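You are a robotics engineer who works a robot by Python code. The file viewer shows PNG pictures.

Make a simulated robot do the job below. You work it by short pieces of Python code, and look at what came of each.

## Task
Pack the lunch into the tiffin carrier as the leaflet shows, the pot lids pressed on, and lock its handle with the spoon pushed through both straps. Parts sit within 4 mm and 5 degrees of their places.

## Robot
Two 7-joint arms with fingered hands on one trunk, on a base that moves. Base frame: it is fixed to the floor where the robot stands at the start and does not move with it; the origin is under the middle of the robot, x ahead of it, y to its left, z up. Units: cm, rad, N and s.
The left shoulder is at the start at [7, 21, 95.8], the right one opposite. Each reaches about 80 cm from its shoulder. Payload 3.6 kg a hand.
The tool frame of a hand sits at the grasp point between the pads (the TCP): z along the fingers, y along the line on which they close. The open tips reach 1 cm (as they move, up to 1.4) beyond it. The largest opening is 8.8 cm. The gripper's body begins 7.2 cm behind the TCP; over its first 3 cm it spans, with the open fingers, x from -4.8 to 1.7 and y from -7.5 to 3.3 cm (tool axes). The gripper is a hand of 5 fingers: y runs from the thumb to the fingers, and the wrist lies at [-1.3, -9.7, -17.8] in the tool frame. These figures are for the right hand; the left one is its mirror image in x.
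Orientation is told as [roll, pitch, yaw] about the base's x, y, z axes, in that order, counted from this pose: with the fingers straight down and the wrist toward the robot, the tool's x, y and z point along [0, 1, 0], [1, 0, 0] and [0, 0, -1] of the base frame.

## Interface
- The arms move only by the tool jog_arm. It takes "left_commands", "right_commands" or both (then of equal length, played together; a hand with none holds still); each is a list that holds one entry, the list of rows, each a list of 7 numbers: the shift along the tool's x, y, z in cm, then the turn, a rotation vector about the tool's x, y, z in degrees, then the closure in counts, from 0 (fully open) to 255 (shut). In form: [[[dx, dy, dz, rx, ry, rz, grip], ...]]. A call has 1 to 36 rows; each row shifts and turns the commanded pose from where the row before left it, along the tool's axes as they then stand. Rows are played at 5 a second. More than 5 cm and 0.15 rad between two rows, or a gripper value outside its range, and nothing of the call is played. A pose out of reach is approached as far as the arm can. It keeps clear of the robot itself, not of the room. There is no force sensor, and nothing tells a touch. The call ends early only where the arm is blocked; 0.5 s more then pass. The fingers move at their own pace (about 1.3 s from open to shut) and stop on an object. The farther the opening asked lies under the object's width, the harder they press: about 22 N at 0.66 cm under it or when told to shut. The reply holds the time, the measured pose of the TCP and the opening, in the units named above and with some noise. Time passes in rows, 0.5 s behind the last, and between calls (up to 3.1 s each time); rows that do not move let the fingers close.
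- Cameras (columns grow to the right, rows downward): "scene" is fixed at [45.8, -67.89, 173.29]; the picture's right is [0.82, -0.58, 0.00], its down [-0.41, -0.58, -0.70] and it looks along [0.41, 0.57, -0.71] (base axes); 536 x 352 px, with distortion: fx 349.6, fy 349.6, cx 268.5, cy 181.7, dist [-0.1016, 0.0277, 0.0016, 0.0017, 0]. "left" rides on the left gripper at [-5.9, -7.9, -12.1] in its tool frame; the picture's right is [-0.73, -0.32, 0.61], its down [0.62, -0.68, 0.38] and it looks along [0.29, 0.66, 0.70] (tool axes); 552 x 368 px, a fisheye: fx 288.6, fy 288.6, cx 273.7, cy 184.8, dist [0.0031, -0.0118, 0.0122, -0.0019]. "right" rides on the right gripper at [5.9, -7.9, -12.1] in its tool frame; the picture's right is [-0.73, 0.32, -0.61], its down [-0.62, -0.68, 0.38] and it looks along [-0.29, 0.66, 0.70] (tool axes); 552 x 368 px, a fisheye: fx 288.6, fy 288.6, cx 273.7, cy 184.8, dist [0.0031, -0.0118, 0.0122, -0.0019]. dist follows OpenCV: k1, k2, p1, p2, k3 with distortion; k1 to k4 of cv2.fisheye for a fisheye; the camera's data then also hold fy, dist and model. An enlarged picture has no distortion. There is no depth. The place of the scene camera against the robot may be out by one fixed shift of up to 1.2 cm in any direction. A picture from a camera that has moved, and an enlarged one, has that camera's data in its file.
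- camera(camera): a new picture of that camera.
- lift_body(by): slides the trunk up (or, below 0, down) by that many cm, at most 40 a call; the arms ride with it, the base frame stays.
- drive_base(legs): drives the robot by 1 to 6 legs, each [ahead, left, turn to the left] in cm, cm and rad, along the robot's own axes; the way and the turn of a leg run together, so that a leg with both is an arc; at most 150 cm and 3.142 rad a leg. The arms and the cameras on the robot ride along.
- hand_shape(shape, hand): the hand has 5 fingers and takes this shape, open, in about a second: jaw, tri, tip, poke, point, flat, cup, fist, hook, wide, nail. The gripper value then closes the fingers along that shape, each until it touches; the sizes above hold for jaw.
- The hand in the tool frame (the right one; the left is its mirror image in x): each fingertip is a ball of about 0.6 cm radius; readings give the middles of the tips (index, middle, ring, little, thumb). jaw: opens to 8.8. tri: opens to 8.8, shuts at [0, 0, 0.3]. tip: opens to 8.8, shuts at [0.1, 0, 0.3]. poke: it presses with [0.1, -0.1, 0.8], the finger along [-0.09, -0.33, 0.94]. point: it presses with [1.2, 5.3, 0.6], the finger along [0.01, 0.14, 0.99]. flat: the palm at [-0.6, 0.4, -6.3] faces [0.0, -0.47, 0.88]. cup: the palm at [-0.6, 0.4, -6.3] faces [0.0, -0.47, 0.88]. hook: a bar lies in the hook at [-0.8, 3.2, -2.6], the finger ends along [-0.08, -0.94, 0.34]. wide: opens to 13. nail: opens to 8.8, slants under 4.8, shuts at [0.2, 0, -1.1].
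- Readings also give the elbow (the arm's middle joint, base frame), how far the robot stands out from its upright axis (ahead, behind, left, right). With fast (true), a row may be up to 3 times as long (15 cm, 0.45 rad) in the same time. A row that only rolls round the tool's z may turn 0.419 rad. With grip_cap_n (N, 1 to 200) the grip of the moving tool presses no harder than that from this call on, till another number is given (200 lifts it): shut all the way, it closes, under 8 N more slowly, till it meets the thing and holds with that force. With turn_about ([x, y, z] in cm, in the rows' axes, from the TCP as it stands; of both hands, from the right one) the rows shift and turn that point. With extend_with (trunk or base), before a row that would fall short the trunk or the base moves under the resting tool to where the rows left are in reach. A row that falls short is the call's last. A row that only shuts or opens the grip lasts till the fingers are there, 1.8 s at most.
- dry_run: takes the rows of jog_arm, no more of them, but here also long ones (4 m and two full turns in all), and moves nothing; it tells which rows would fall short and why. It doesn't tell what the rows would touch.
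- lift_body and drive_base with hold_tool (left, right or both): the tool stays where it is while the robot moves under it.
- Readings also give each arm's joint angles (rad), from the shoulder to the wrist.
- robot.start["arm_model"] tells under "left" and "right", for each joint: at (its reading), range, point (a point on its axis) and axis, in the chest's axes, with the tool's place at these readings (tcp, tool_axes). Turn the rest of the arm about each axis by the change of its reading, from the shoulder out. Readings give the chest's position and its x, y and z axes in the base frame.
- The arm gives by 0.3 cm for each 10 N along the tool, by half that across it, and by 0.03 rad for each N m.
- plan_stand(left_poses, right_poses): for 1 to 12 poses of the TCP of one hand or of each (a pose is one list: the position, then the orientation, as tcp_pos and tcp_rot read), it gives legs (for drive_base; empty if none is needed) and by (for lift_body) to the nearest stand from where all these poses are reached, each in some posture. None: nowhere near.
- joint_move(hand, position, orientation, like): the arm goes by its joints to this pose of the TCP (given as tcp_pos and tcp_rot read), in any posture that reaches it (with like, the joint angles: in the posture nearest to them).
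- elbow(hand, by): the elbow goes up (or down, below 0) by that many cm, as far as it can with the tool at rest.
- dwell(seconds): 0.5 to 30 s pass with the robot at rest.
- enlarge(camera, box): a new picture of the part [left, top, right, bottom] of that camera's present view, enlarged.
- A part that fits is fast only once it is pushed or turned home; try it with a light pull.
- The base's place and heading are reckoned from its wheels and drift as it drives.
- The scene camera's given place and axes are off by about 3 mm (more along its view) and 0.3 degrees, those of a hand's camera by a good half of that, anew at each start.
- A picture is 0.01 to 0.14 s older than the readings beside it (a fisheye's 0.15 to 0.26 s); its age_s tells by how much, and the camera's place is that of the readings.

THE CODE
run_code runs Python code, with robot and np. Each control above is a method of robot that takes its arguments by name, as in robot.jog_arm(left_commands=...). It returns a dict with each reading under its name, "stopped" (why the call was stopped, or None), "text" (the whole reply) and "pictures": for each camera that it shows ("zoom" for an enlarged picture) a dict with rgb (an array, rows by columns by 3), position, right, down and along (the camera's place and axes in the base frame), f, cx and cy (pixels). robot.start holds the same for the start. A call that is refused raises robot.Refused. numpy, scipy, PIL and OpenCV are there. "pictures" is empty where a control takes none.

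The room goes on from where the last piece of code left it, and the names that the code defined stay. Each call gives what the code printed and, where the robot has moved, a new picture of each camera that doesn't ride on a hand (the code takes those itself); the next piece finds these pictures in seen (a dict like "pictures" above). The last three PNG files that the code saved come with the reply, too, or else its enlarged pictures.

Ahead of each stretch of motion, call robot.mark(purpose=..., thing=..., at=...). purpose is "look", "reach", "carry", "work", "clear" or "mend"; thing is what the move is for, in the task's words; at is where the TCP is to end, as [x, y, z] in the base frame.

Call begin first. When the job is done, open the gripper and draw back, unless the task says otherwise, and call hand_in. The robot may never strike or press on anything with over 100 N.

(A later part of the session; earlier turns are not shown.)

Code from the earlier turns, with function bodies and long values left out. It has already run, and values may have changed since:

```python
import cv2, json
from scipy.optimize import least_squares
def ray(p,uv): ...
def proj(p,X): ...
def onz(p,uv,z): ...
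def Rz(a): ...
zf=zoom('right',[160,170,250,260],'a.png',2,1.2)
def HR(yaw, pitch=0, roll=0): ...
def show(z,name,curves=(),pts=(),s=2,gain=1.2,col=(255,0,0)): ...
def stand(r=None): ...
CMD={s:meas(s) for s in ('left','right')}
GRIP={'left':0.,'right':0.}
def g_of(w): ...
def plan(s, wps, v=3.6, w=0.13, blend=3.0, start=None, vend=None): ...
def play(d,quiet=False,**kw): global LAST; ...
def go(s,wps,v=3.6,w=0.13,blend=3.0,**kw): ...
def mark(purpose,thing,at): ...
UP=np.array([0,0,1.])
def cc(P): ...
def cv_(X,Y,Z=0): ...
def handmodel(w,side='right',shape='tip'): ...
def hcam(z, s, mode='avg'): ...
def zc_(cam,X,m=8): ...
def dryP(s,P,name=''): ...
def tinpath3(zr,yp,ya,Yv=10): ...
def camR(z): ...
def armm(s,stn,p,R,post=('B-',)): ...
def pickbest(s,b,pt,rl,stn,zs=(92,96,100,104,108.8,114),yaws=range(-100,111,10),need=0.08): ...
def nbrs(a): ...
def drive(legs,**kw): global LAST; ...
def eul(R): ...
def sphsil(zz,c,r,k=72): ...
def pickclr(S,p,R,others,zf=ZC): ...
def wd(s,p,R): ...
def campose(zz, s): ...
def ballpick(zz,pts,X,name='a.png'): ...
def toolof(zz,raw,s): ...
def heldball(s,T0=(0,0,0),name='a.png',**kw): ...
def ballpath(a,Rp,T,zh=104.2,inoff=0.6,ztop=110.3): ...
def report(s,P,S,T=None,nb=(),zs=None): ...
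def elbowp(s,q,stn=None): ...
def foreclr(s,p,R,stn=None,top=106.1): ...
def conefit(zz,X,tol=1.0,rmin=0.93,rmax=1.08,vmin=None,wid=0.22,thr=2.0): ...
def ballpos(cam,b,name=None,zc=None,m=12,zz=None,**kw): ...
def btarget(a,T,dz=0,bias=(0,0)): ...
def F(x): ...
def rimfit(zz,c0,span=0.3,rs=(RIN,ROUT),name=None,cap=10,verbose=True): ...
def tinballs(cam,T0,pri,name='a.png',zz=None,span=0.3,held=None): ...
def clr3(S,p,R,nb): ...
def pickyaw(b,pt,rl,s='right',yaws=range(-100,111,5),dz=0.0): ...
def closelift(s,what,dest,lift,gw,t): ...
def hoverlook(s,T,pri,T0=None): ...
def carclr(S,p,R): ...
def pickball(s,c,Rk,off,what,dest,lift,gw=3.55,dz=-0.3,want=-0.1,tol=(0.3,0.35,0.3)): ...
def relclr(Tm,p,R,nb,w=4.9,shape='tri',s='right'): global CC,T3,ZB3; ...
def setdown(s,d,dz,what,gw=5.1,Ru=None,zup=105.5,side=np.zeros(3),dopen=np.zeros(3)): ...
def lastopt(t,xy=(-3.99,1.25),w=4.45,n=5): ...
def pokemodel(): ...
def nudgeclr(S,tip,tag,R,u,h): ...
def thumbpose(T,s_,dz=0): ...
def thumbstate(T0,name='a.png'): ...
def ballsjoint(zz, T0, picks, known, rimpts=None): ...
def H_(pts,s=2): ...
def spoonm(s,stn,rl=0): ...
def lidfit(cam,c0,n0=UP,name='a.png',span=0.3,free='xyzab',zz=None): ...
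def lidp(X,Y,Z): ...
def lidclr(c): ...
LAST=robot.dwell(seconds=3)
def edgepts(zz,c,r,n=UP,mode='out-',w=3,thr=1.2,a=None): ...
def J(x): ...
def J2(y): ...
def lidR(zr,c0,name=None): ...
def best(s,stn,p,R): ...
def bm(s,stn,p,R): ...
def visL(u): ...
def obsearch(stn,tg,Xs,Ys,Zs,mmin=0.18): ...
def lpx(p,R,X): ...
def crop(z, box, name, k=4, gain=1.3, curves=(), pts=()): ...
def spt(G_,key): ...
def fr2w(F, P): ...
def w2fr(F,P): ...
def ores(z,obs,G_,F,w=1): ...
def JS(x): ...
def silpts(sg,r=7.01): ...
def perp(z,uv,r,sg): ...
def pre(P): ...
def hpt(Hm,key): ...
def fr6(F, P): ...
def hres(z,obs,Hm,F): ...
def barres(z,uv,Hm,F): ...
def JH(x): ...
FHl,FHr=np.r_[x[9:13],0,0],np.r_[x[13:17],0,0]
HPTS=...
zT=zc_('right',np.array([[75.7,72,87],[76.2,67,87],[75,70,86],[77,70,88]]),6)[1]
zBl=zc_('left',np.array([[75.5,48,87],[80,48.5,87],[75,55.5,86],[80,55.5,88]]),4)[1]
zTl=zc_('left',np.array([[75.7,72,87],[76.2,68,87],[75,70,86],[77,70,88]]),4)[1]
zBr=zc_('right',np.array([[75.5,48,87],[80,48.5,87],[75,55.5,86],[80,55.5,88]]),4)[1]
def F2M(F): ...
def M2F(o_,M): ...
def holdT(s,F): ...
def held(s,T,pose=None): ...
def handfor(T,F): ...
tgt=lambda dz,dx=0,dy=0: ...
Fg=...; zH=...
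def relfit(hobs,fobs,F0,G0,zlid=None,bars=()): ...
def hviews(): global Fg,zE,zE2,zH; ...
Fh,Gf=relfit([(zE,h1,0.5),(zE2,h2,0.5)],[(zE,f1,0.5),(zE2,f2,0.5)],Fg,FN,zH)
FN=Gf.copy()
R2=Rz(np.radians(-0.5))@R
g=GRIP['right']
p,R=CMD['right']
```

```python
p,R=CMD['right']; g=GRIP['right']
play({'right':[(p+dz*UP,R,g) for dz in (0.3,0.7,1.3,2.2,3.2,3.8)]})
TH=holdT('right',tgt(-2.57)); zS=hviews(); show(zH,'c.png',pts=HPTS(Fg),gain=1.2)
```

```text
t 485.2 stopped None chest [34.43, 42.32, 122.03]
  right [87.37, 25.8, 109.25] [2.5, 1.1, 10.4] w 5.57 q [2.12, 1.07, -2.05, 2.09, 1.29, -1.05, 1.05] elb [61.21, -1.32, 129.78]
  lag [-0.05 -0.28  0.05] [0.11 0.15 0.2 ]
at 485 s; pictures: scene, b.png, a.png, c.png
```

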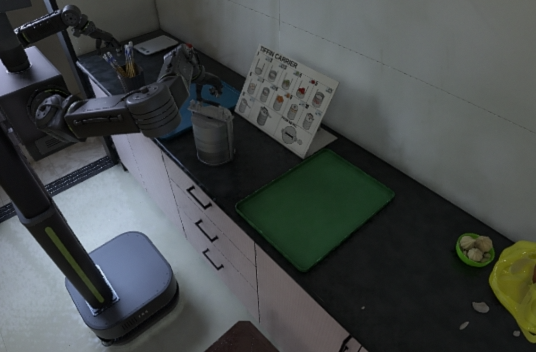

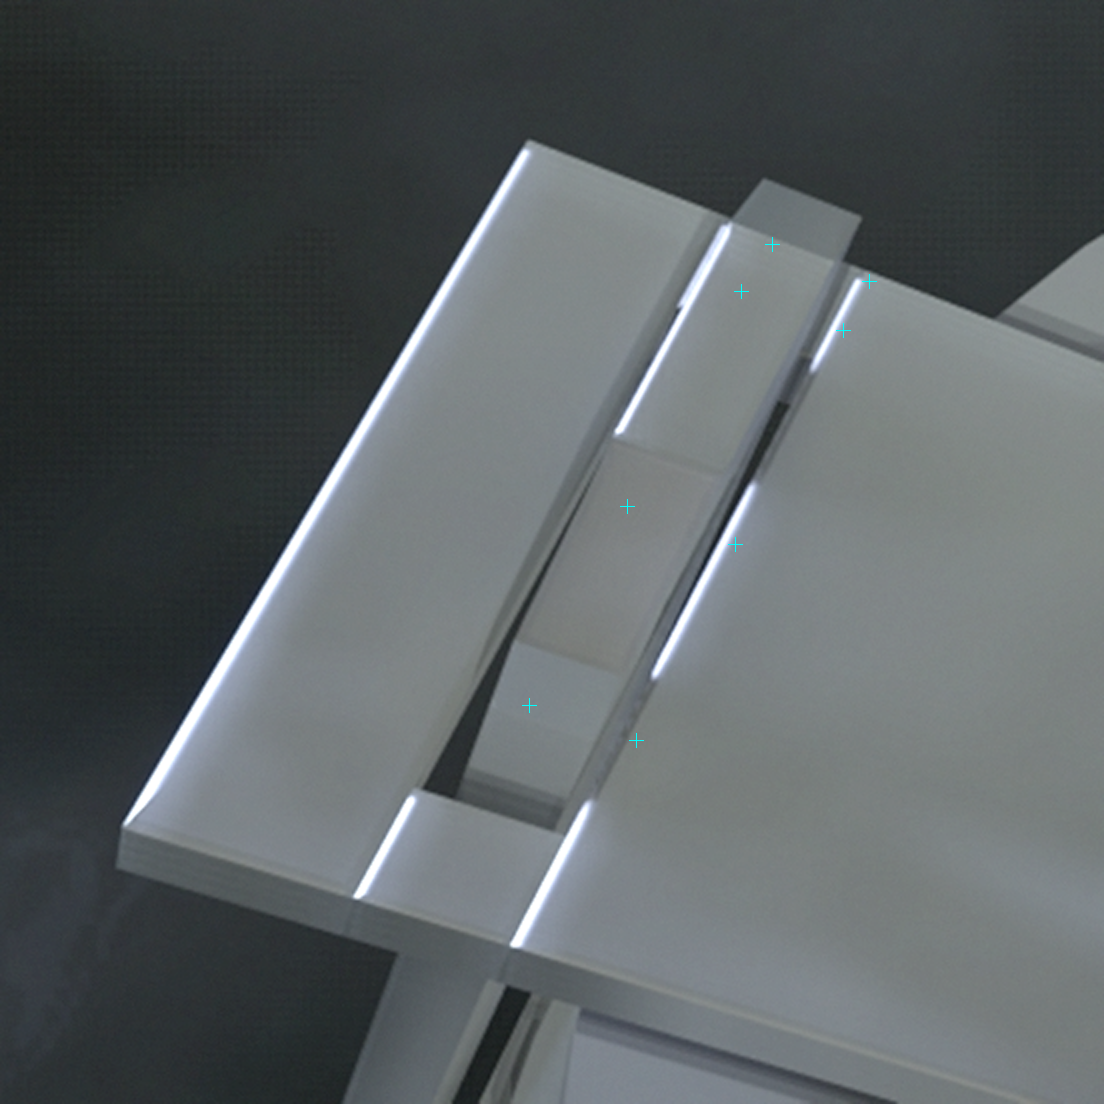

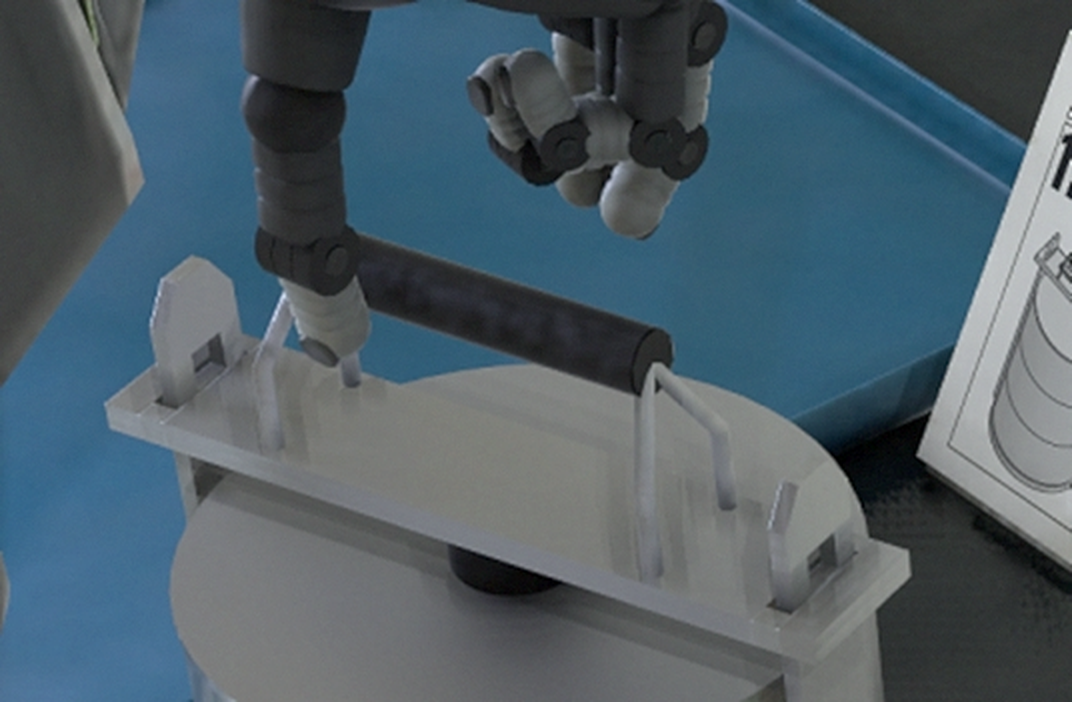

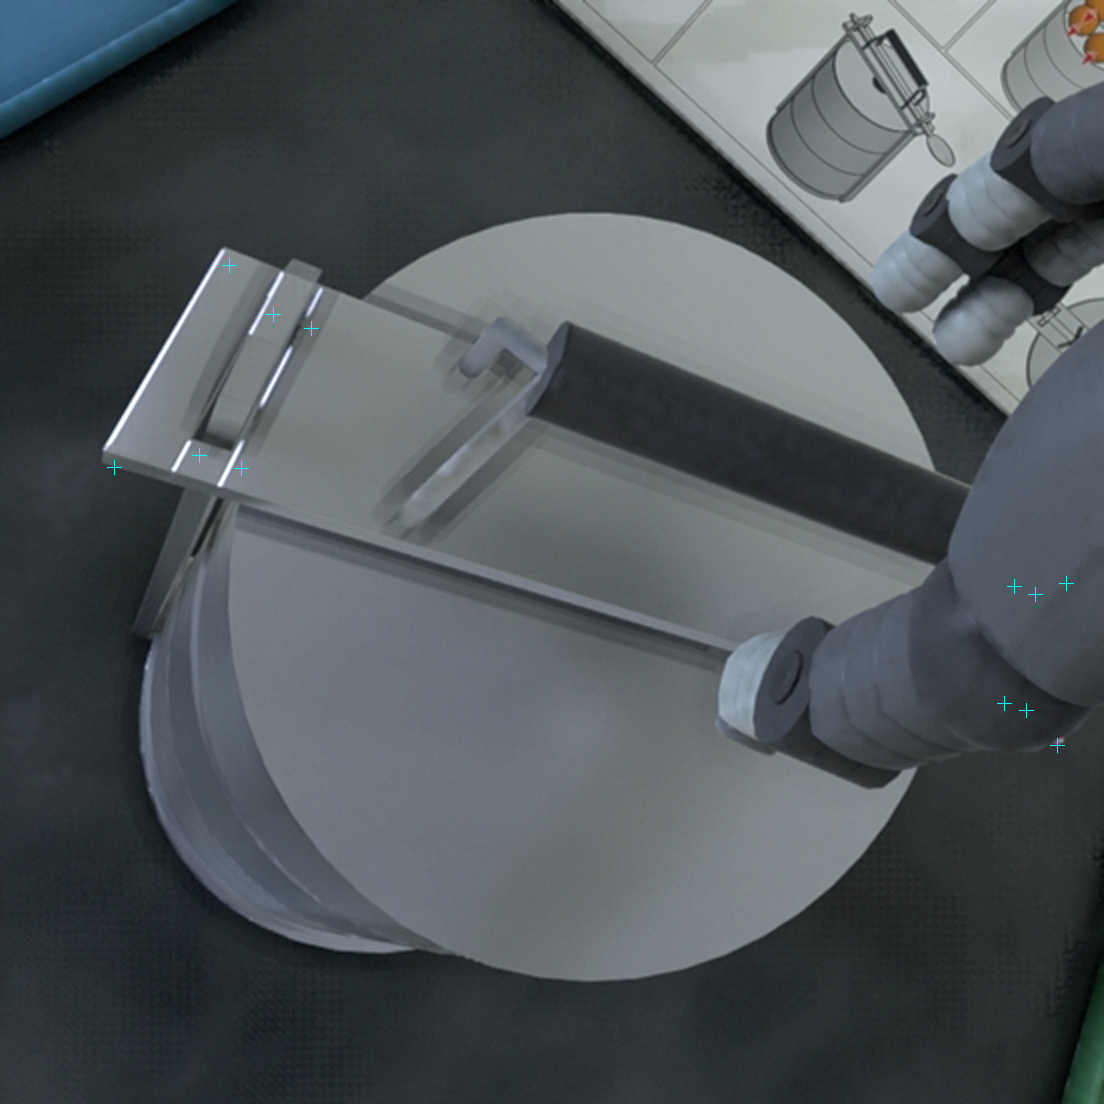

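```python
ps=hcam(seen['scene'],'scene')
zHoleR=zc_('scene',fr2w(FN,[[7.5,-2,-4],[7.5,2,0.3],[9,-2,-3],[6,2,0]]),1)[1]; show(zHoleR,'a.png',gain=1.5)
zHoleL=zc_('scene',fr2w(FN,[[-7.5,-2,-4],[-7.5,2,0.3],[-9,-2,-3],[-6,2,0]]),1)[1]; show(zHoleL,'b.png',gain=1.5)
show(zBr,'c.png',gain=1.1)
```

```text
at 485 s; pictures: a.png, b.png, c.png
```

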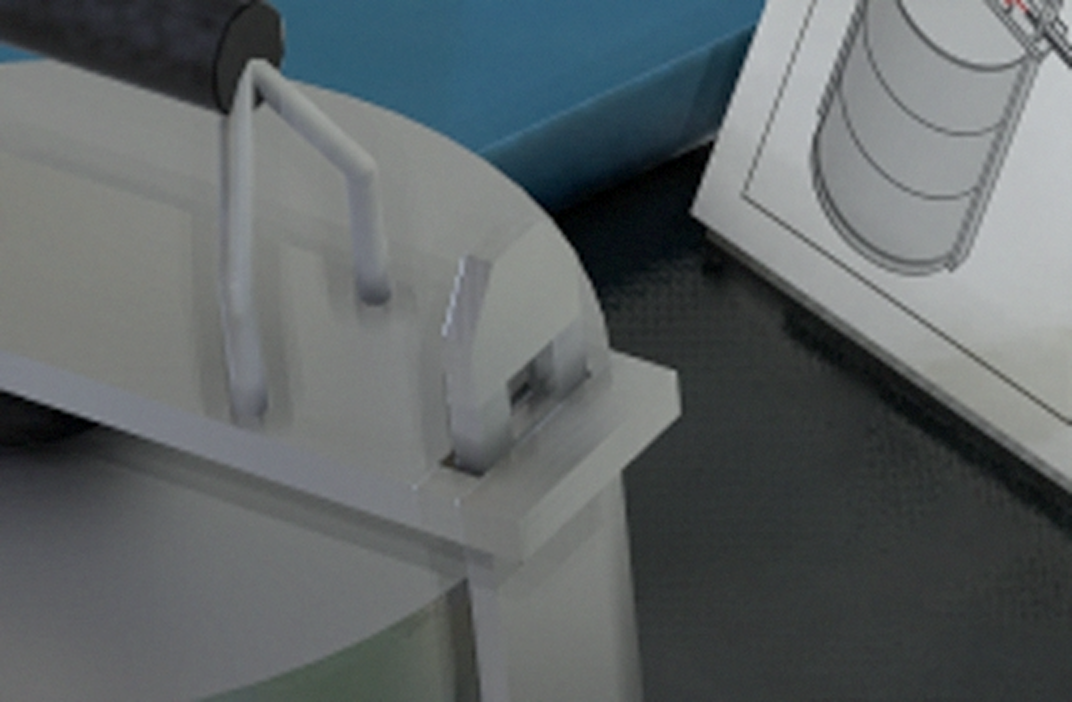

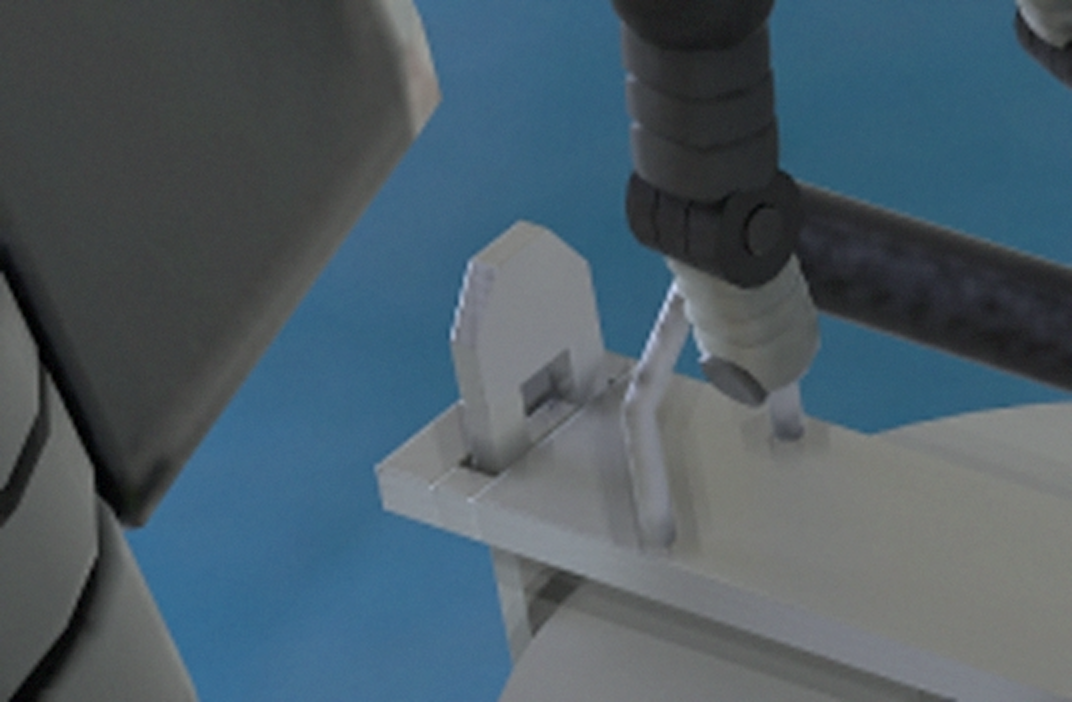

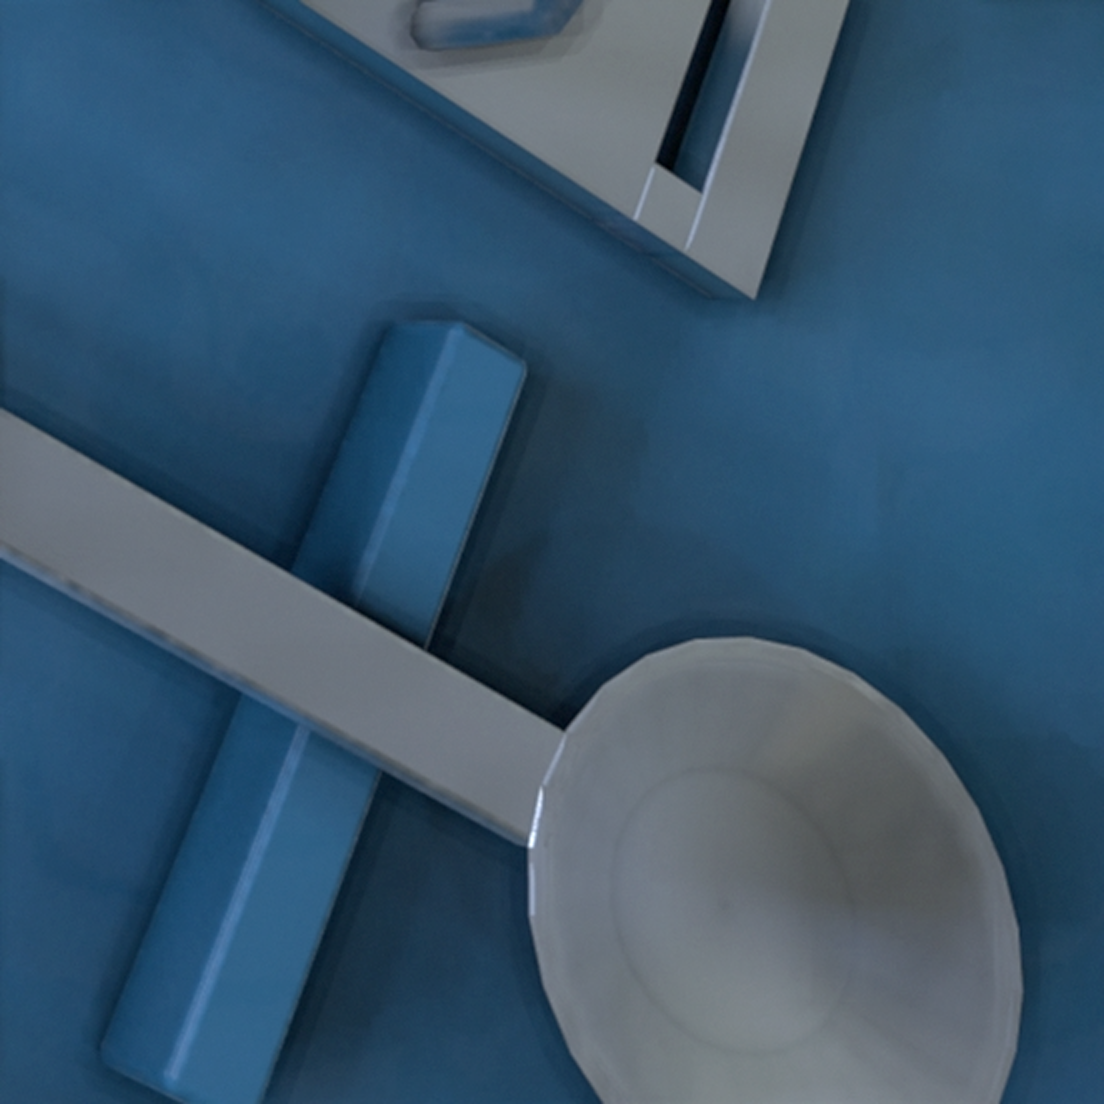

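```python
FH0=np.r_[82.937,60.915,85.644,np.radians(4.848)]; FHl0=FHl[:4]
def sp_pt(D,key):
    wt,lt_,w,th,Ls=D[:5]; k,sy,b=key
    return np.array([{'T':0,'S':lt_,'J':Ls}[k],sy*(wt if k=='T' else w)/2,-th*b])
def sp_line(z,uv,A,B):
    o_=np.array(z['position']); n=np.cross(A-o_,B-o_); n/=np.linalg.norm(n); return (ray(z,H_(uv)).reshape(-1,3)@n)*z['f']
def ellres(z,uv,Wf,D):
    t=np.linspace(0,2*np.pi,720); U=proj(z,Wf(np.c_[D[5]+D[6]*np.cos(t),D[7]*np.sin(t),np.full(720,D[8])])); Q=H_(uv).reshape(-1,2)
    i=np.argmin(((Q[:,None]-U[None])**2).sum(2),1); T=U[(i+1)%719]-U[i-1]; T/=np.linalg.norm(T,axis=1)[:,None]; d=Q-U[i]; return d[:,0]*T[:,1]-d[:,1]*T[:,0]
def JSp(x):
    S6=np.r_[x[:4],0,x[4]]; D=x[5:14]; r=[]
    def mk(F): return lambda P:fr2w(F,(lambda Q:np.c_[-Q[:,1],Q[:,0],Q[:,2]])(fr6(S6,P)))
    WR_,WL_=mk(FH0),mk(FHl0)
    def pts(z,Wf,ob,w=1): r.append(w*(proj(z,Wf(np.array([sp_pt(D,k) for k,u in ob]))).reshape(-1,2)-H_([u for k,u in ob]).reshape(-1,2)).ravel())
    def ln(z,Wf,uv,sy,b,w=1): A,B=Wf(np.array([sp_pt(D,('S',sy,b)),sp_pt(D,('J',sy,b))])); r.append(w*sp_line(z,uv,A,B))
    pts(zT,WR_,[(('T',-1,0),(370,309)),(('T',1,0),(408,280)),(('S',-1,0),(443,394)),(('S',1,0),(541,310))],0.6)
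    pts(zTl,WL_,[(('T',1,0),(403,741)),(('T',-1,0),(441,750)),(('T',-1,1),(445,767)),(('S',1,0),(421,660)),(('S',-1,0),(516,688)),(('S',-1,1),(521,707))],0.6)
    ln(zT,WR_,[(800,456),(1100,630)],1,0,0.6); ln(zT,WR_,[(800,604),(1100,767)],-1,1,0.6)
    ln(zTl,WL_,[(640,325),(858,2)],1,0,0.6); ln(zTl,WL_,[(760,350),(990,2)],-1,1,0.6)
    ln(zBr,WR_,[(2,407),(290,571),(560,727)],1,0,0.6); ln(zBr,WR_,[(2,560),(240,690),(520,843)],-1,1,0.6)
    ln(zBl,WL_,[(120,1102),(280,860),(428,637)],1,0,0.6); ln(zBl,WL_,[(208,1102),(380,846),(505,655)],-1,1,0.6)
    r.append(0.6*ellres(zBr,[(565,731),(605,683),(693,639),(750,637),(870,683),(965,790),(1018,925),(1021,990),(1003,1095),(529,850),(531,915),(575,1058)],WR_,D))
    r.append(0.6*ellres(zBl,[(431,631),(385,595),(376,565),(400,480),(480,385),(565,325),(660,285),(705,278),(770,290),(805,340),(795,405),(735,497),(640,578),(550,620),(470,637)],WL_,D))
    r.append([(D[4]-(D[5]-D[6]))*50])
    return np.concatenate(r)
x0=np.r_[-5.9,10.9,1.0,0,0,0.3,0.8,0.8,0.4,18.5,21,2.5,1.7,0]
o=least_squares(JSp,x0,loss='soft_l1',f_scale=0.6); x=o.x; print('pose',x[:3],np.degrees(x[3:5]),'dims',x[5:],o.fun.std()); print(o.fun.round(1))
SD=x[5:14].copy(); S6=np.r_[x[:4],0,x[4]]
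mk=lambda F:(lambda P:fr2w(F,(lambda Q:np.c_[-Q[:,1],Q[:,0],Q[:,2]])(fr6(S6,P))))
O_=mk(FH0)([0,0,0])[0]; FS=M2F(O_,(mk(FH0)(np.eye(3))-O_).T); print('spoon (right frame)',FS[:3],np.degrees(FS[3:]))
rt=onz(zBr,H_([(455,325),(526,366),(168,1090),(262,1102)]),mk(FH0)([17,0,-SD[3]])[0][2]); print('rest corners',(rt-O_)@F2M(FS)[1])
```

```text
pose [-5.791 11.172  1.145] [0.047 0.275] dims [ 0.253  0.668  0.711  0.328 18.571 21.131  2.56   1.703  0.032] 0.6501080006930225
[ 0.1  0.5  0.3  0.1 -1.4  0.6  0.2  0.2 -0.3 -0.7 -1.9  0.2 -0.6  0.4 -0.2 -1.2 -0.7  0.2  0.1 -0.  -0.5 -0.3 -0.1 -0.7 -0.3  0.2  0.1 -0.3 -0.3 -0.6 -0.5
  0.2 -0.1 -0.5  0.3  0.  -0.1  0.6  0.8  0.4 -0.8 -0.7 -0.6 -0.2 -0.   1.   0.6  1.3  0.9 -0.4  0.1  0.1  1.3  1.8  1.   0.1 -0.2 -0.3 -0.9 -1.  -1.1 -0.6
 -0.1  0.1 -0.1  0.7  0.6  0. ]
spoon (right frame) [76.222 71.558 86.789] [ 4.895 -0.     0.275]
rest corners [[16.67   2.411 -0.33 ]
 [17.412  2.432 -0.326]
 [16.719 -2.478 -0.329]
 [17.439 -2.318 -0.326]]
at 485 s; pictures: none, as the robot has not moved
```

```python
Hh=cv2.getPerspectiveTransform(np.float32([(247,198),(160,283),(662,731),(750,655)]),np.float32([(-8.636,1.695),(-8.636,-1.695),(8.636,-1.695),(8.636,1.695)]))
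print(cv2.perspectiveTransform(np.float32([[(182,221),(729,714),(866,841),(237,271),(674,665),(338,356),(581,581)]]),Hh)[0])
mZ=crop(zf,(140,180,300,330),'a.png',12,1.3); mZ2=crop(zf,(620,600,900,870),'b.png',7,1.3)
SPW=lambda F,P:fr6(F,P)
sg=15.0; pk=SPW(FS,[sg,0,-SD[3]/2])[0]+0.28*UP; Rs=HR(np.degrees(FS[3])); print(pk)
p,R=CMD['right']
P=plan('right',[(p+[0,0.5,2.8],R),(np.array([83.5,38,111]),HR(8),g_of(2.8)),(pk+[0.6,-2.5,11],Rs),(pk+3.5*UP,Rs,None,2.0)],v=3.6,blend=[1.3,5,3])
SR=handmodel(5.5,'right','tri')
def fullclr(S,p,R,F=None):
    F=FN if F is None else F; Q=w2fr(F,p+S[:,:3]@R.T); r=S[:,3]
    box=lambda c,h:np.linalg.norm(np.maximum(np.abs(Q-c)-h,0),axis=1)-r
    return min(box([0,0,1.36],[4.3,0.68,0.68]).min(),box([0,0,-2.8],[8.64,1.7,0.3]).min(),box([7.485,0,-10],[0.2,1.1,10]).min(),box([-7.485,0,-10],[0.2,1.1,10]).min(),(np.hypot(np.maximum(np.hypot(Q[:,0],Q[:,1])-7.1,0),np.maximum(Q[:,2]+4.4,0))-r).min())
for p_,R_,g in P: print(p_.round(1),'%.1f m %.2f'%(fullclr(SR,p_,R_),bm('right',stand(),p_,R_)))
print(bm('right',stand(),pk,Rs),foreclr('right',pk,Rs)); dryP('right',P+[(pk,Rs,P[-1][2])])
```

```text
[[-9.339  0.012]
 [ 9.476  0.003]
 [14.605 -0.078]
 [-7.532  0.002]
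 [ 7.499 -0.009]
 [-4.285  0.127]
 [ 4.184 -0.003]]
[77.502 56.613 86.833]
[ 87.4  26.3 110.3] 2.3 m 0.39
[ 87.1  27.5 111.9] 3.7 m 0.35
[ 86.1  30.6 111.6] 3.7 m 0.28
[ 84.9  33.8 111.4] 4.2 m 0.32
[ 83.9  37.  110.6] 5.1 m 0.35
[ 82.9  39.9 109.2] 5.6 m 0.29
[ 82.   42.6 107.2] 5.9 m 0.29
[ 81.1  45.2 105.1] 7.5 m 0.32
[ 80.2  47.8 103. ] 9.3 m 0.34
[ 79.4  50.3 100.9] 11.8 m 0.36
[78.5 52.8 98.8] 14.1 m 0.35
[78.1 54.4 96.6] 15.7 m 0.31
[77.9 55.2 94.7] 16.6 m 0.26
[77.7 55.8 92.9] 17.5 m 0.23
[77.6 56.3 91.2] 18.5 m 0.20
[77.5 56.6 90.3] 19.0 m 0.19
0.2188214512544897 ['105B+ m0.07 f14.3 z118', '105B- m0.07 f14.3 z118', '119B+ m0.22 f17.1 z122', '119B- m0.22 f17.1 z122', '135B+ m0.14 f20.2 z126', '135B- m0.14 f20.2 z126']
dry  every row is in reach
at 485 s; pictures: scene, a.png, b.png
```

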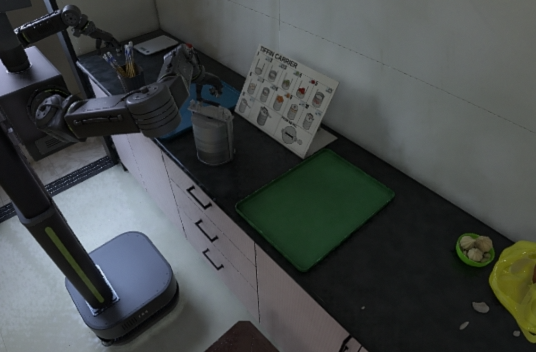

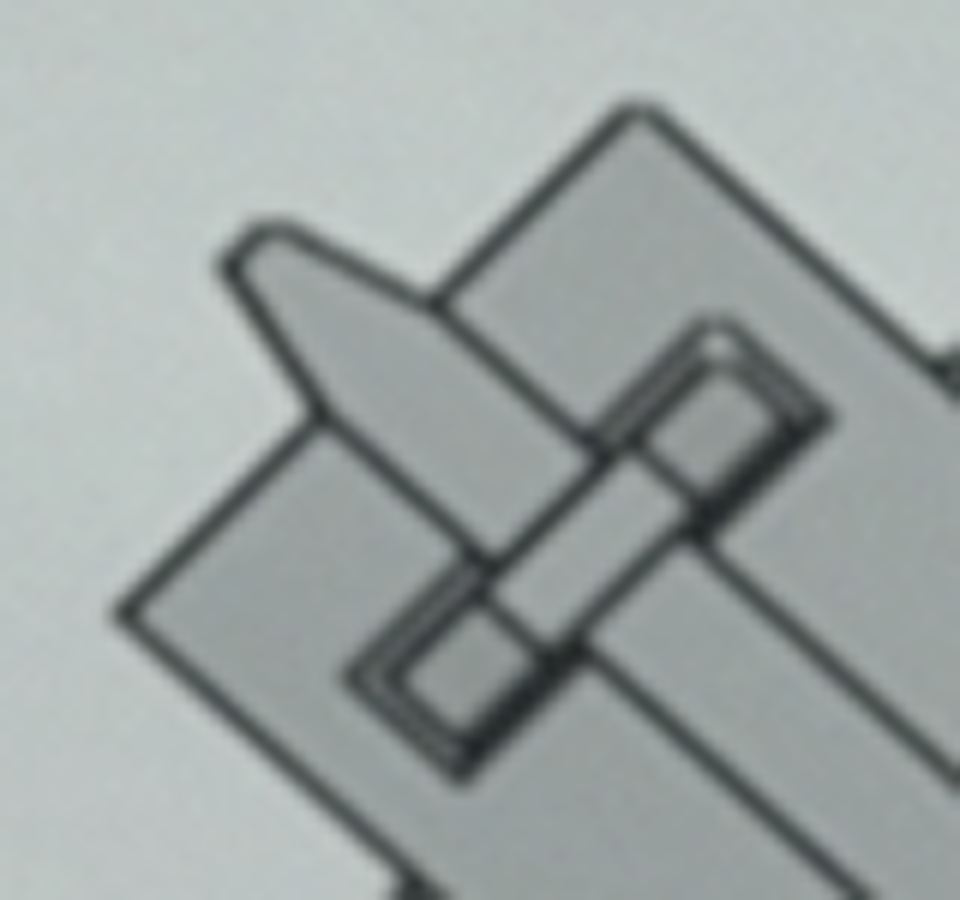

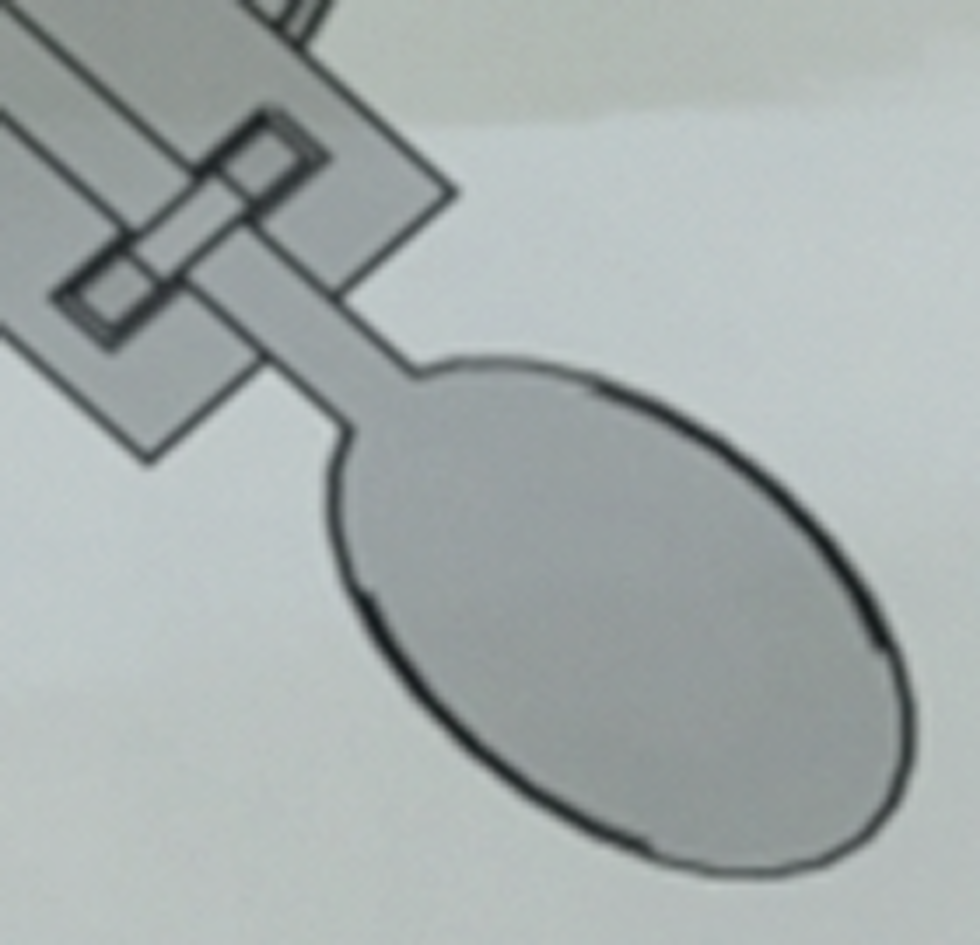

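```python
mark('reach','spoon',pk)
play({'right':P}); print(LAST['right_fingertips'])
def spviews(F,cam='right',names=('a.png','b.png'),g=1.2):
    K=[(k,sy,0) for k in 'TS' for sy in (-1,1)]
    z1=zc_(cam,SPW(F,[[-1,-1.2,0],[-1,1.2,0],[3,-1.2,0],[3,1.2,0]]),6)[1]; show(z1,names[0],pts=SPW(F,[sp_pt(SD,k) for k in K]),gain=g)
    z2=zc_(cam,SPW(F,[[9,-1.2,0],[9,1.2,0],[23.7,-2,0],[23.7,2,0]]),6)[1]
    t=np.linspace(0,2*np.pi,24,endpoint=False)
    show(z2,names[1],[SPW(F,np.c_[SD[5]+SD[6]*np.cos(t),SD[7]*np.sin(t),0*t+SD[8]]),SPW(F,[[x_,y_*SD[2]/2,0] for x_ in np.arange(1,18.6,0.7) for y_ in (-1,1)])],gain=g)
    return z1,z2
z1,z2=spviews(FS)
```

```text
t 488.8 stopped None chest [34.51, 42.48, 122.41]
  right [77.28, 56.54, 90.49] [-0.1, -0.3, 4.8] w 2.55 q [1.6, -0.03, -2.05, 1.76, 0.85, -1.34, 2.06] elb [73.55, 29.19, 121.63]
  lag [-0.22 -0.07  0.16] [-0.09 -0.35 -0.14]
[[0.65, 2.02, 0.38], [-0.64, 1.99, 0.38], [-2.13, -0.59, -4.55], [-3.08, -0.73, -5.22], [0.03, -2.04, 0.3]]
at 489 s; pictures: scene, a.png, b.png
```

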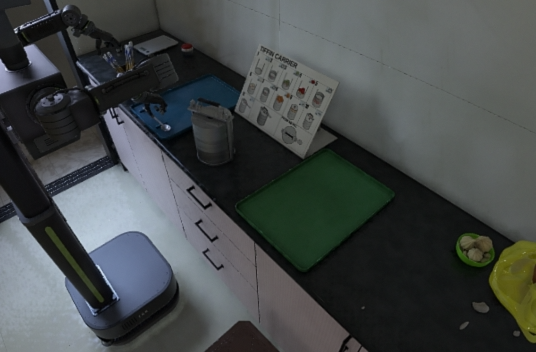

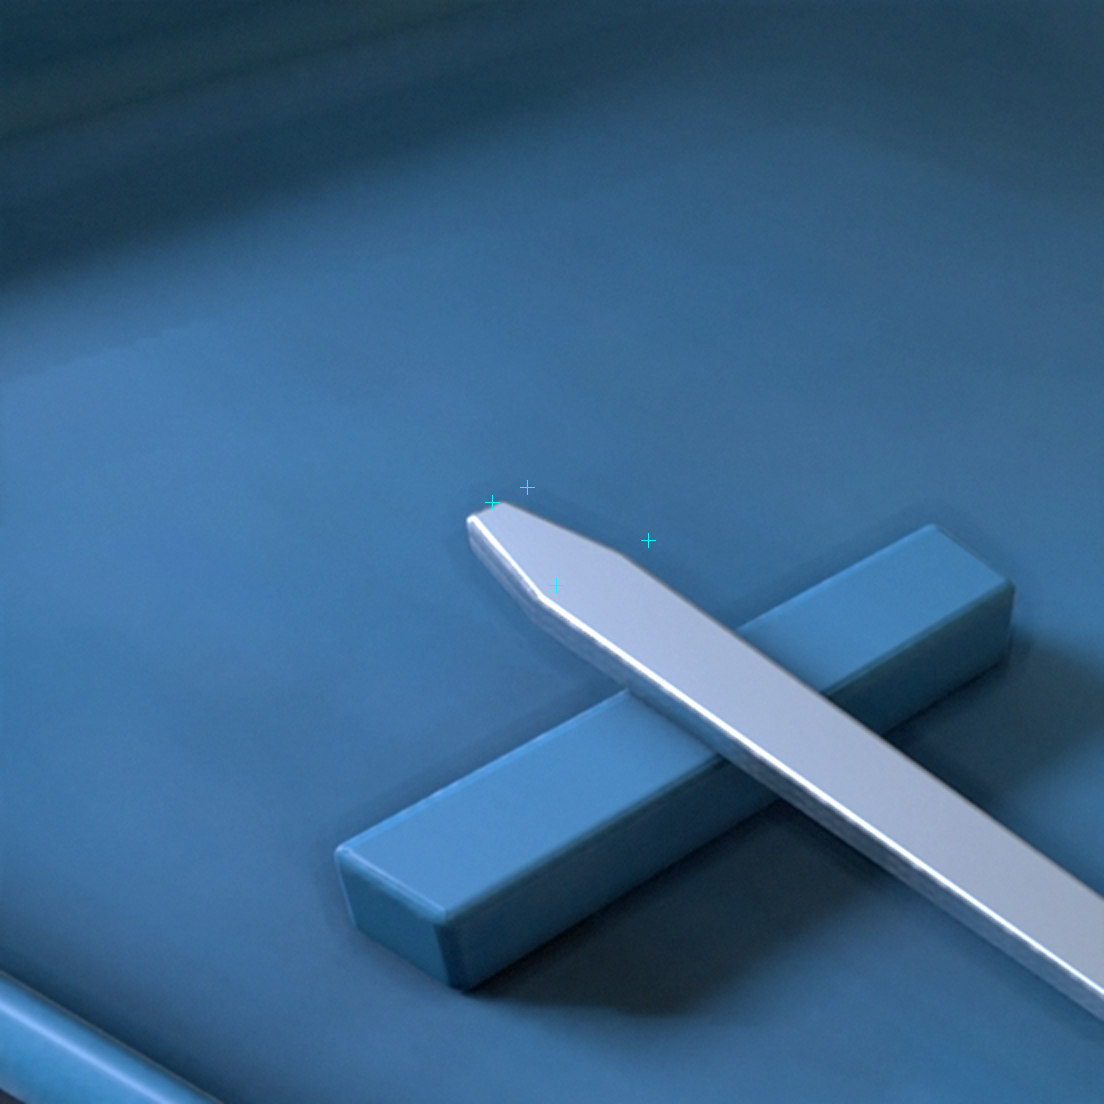

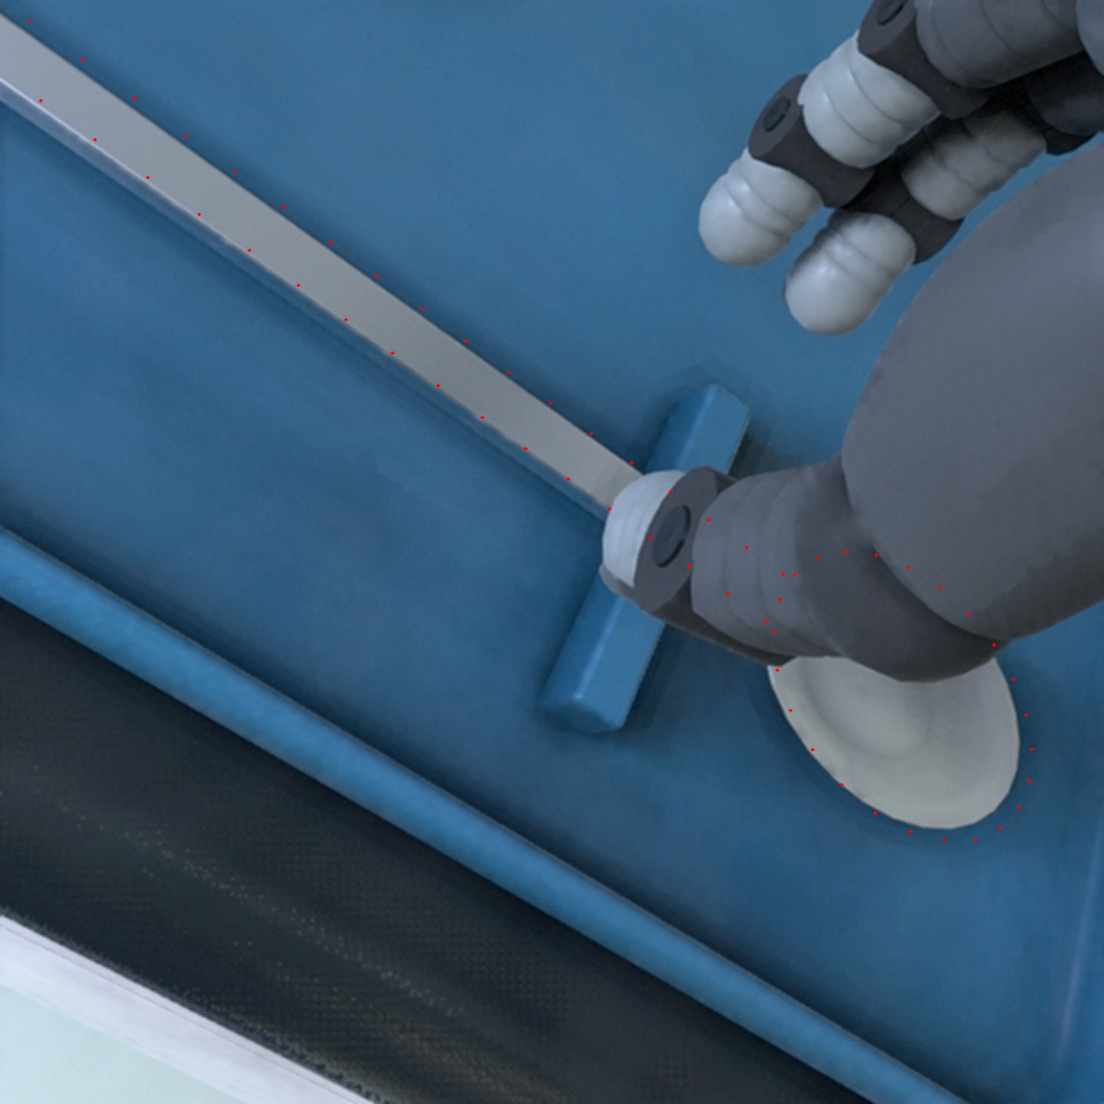

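```python
def spres(F,items):
    r=[]; Wf=lambda P:fr6(F,P)
    for it in items:
        z,kind,dat=it[:3]; w=it[3] if len(it)>3 else 1
        if kind=='p': r.append(w*(proj(z,Wf(np.array([sp_pt(SD,k) for k,u in dat]))).reshape(-1,2)-H_([u for k,u in dat]).reshape(-1,2)).ravel())
        elif kind=='e': r.append(w*ellres(z,dat,Wf,SD))
        else:
            A,B=Wf(np.array([sp_pt(SD,('S',)+kind),sp_pt(SD,('J',)+kind)])); r.append(w*sp_line(z,dat,A,B))
    return np.concatenate(r)
it=[(z1,'p',[(('T',-1,0),(467,518)),(('T',1,0),(505,501)),(('S',-1,0),(538,597)),(('S',1,0),(626,555)),(('T',-1,1),(469,548))],0.5),(z1,(1,0),[(740,636),(1102,901)],0.5),(z1,(-1,1),[(630,692),(780,799),(1102,1019)],0.5),
    (z2,(1,0),[(2,14),(300,233),(640,474)]),(z2,(-1,1),[(2,101),(300,303),(600,515)]),(z2,'e',[(768,668),(800,738),(850,794),(920,826),(960,826),(1000,801),(1019,745),(1012,697),(997,660)])]
o=least_squares(lambda x:np.r_[spres(np.r_[x[:4],0,x[4]],it),(x[4]-0.002)/0.005*0.5],np.r_[FS[:4],0],loss='soft_l1',f_scale=0.6); FS=np.r_[o.x[:4],0,o.x[4]]; print(FS[:3],np.degrees(FS[3:]),o.fun.round(1))
print('rest',(onz(z2,H_([(714,385),(750,411),(578,704),(622,727)]),SPW(FS,[17,0,-SD[3]])[0][2])-FS[:3])@F2M(FS)[1])
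pk=SPW(FS,[sg,0,-SD[3]/2])[0]+0.3*UP; Rs=HR(np.degrees(FS[3])); print(pk)
go('right',[(pk+1.8*UP,Rs),(pk,Rs,None,0.7)],v=1.5,blend=0.5); print(LAST['right_fingertips'])
z1,z2=spviews(FS,names=('d.png','a.png'))
zGl=zc_('left',np.array([pk+[0,-3,-1],pk+[0,3,-1],pk+[3,0,2],pk+[-3,0,2]]),4)[1]; show(zGl,'b.png',gain=1.4)
zGs=zc_('scene',np.array([pk+[0,-5,-1],pk+[0,5,-1],pk+[4,0,3],pk+[-4,0,3]]),1)[1]; show(zGs,'c.png',gain=1.6)
```

```text
[76.118 71.639 86.579] [5.524 0.    0.314] [ 0.5 -0.  -0.4  0.3 -1.   0.8 -0.2 -0.2  1.  -0.5 -0.1  0.8  0.   0.4 -0.2 -0.1  1.8  0.7 -0.1 -2.2 -1.1  0.4 -0.1 -1.1 -0.2  0.1  0.5 -0.1 -0.2 -0.2  0.3]
rest [[16.706  2.37  -0.33 ]
 [17.421  2.386 -0.326]
 [16.763 -2.54  -0.329]
 [17.456 -2.488 -0.325]]
[77.562 56.71  86.632]
t 490.3 stopped None chest [34.42, 42.56, 121.97]
  right [77.54, 56.57, 86.7] [0.0, -0.2, 5.2] w 2.55 q [1.49, -0.03, -2.06, 1.7, 0.76, -1.34, 2.04] elb [72.98, 28.61, 118.11]
  lag [-0.02 -0.14  0.07] [ 0.02 -0.23 -0.31]
[[0.65, 2.02, 0.38], [-0.64, 1.99, 0.38], [-2.13, -0.59, -4.55], [-3.08, -0.73, -5.22], [0.03, -2.04, 0.3]]
at 490 s; pictures: scene, a.png, b.png, c.png
```

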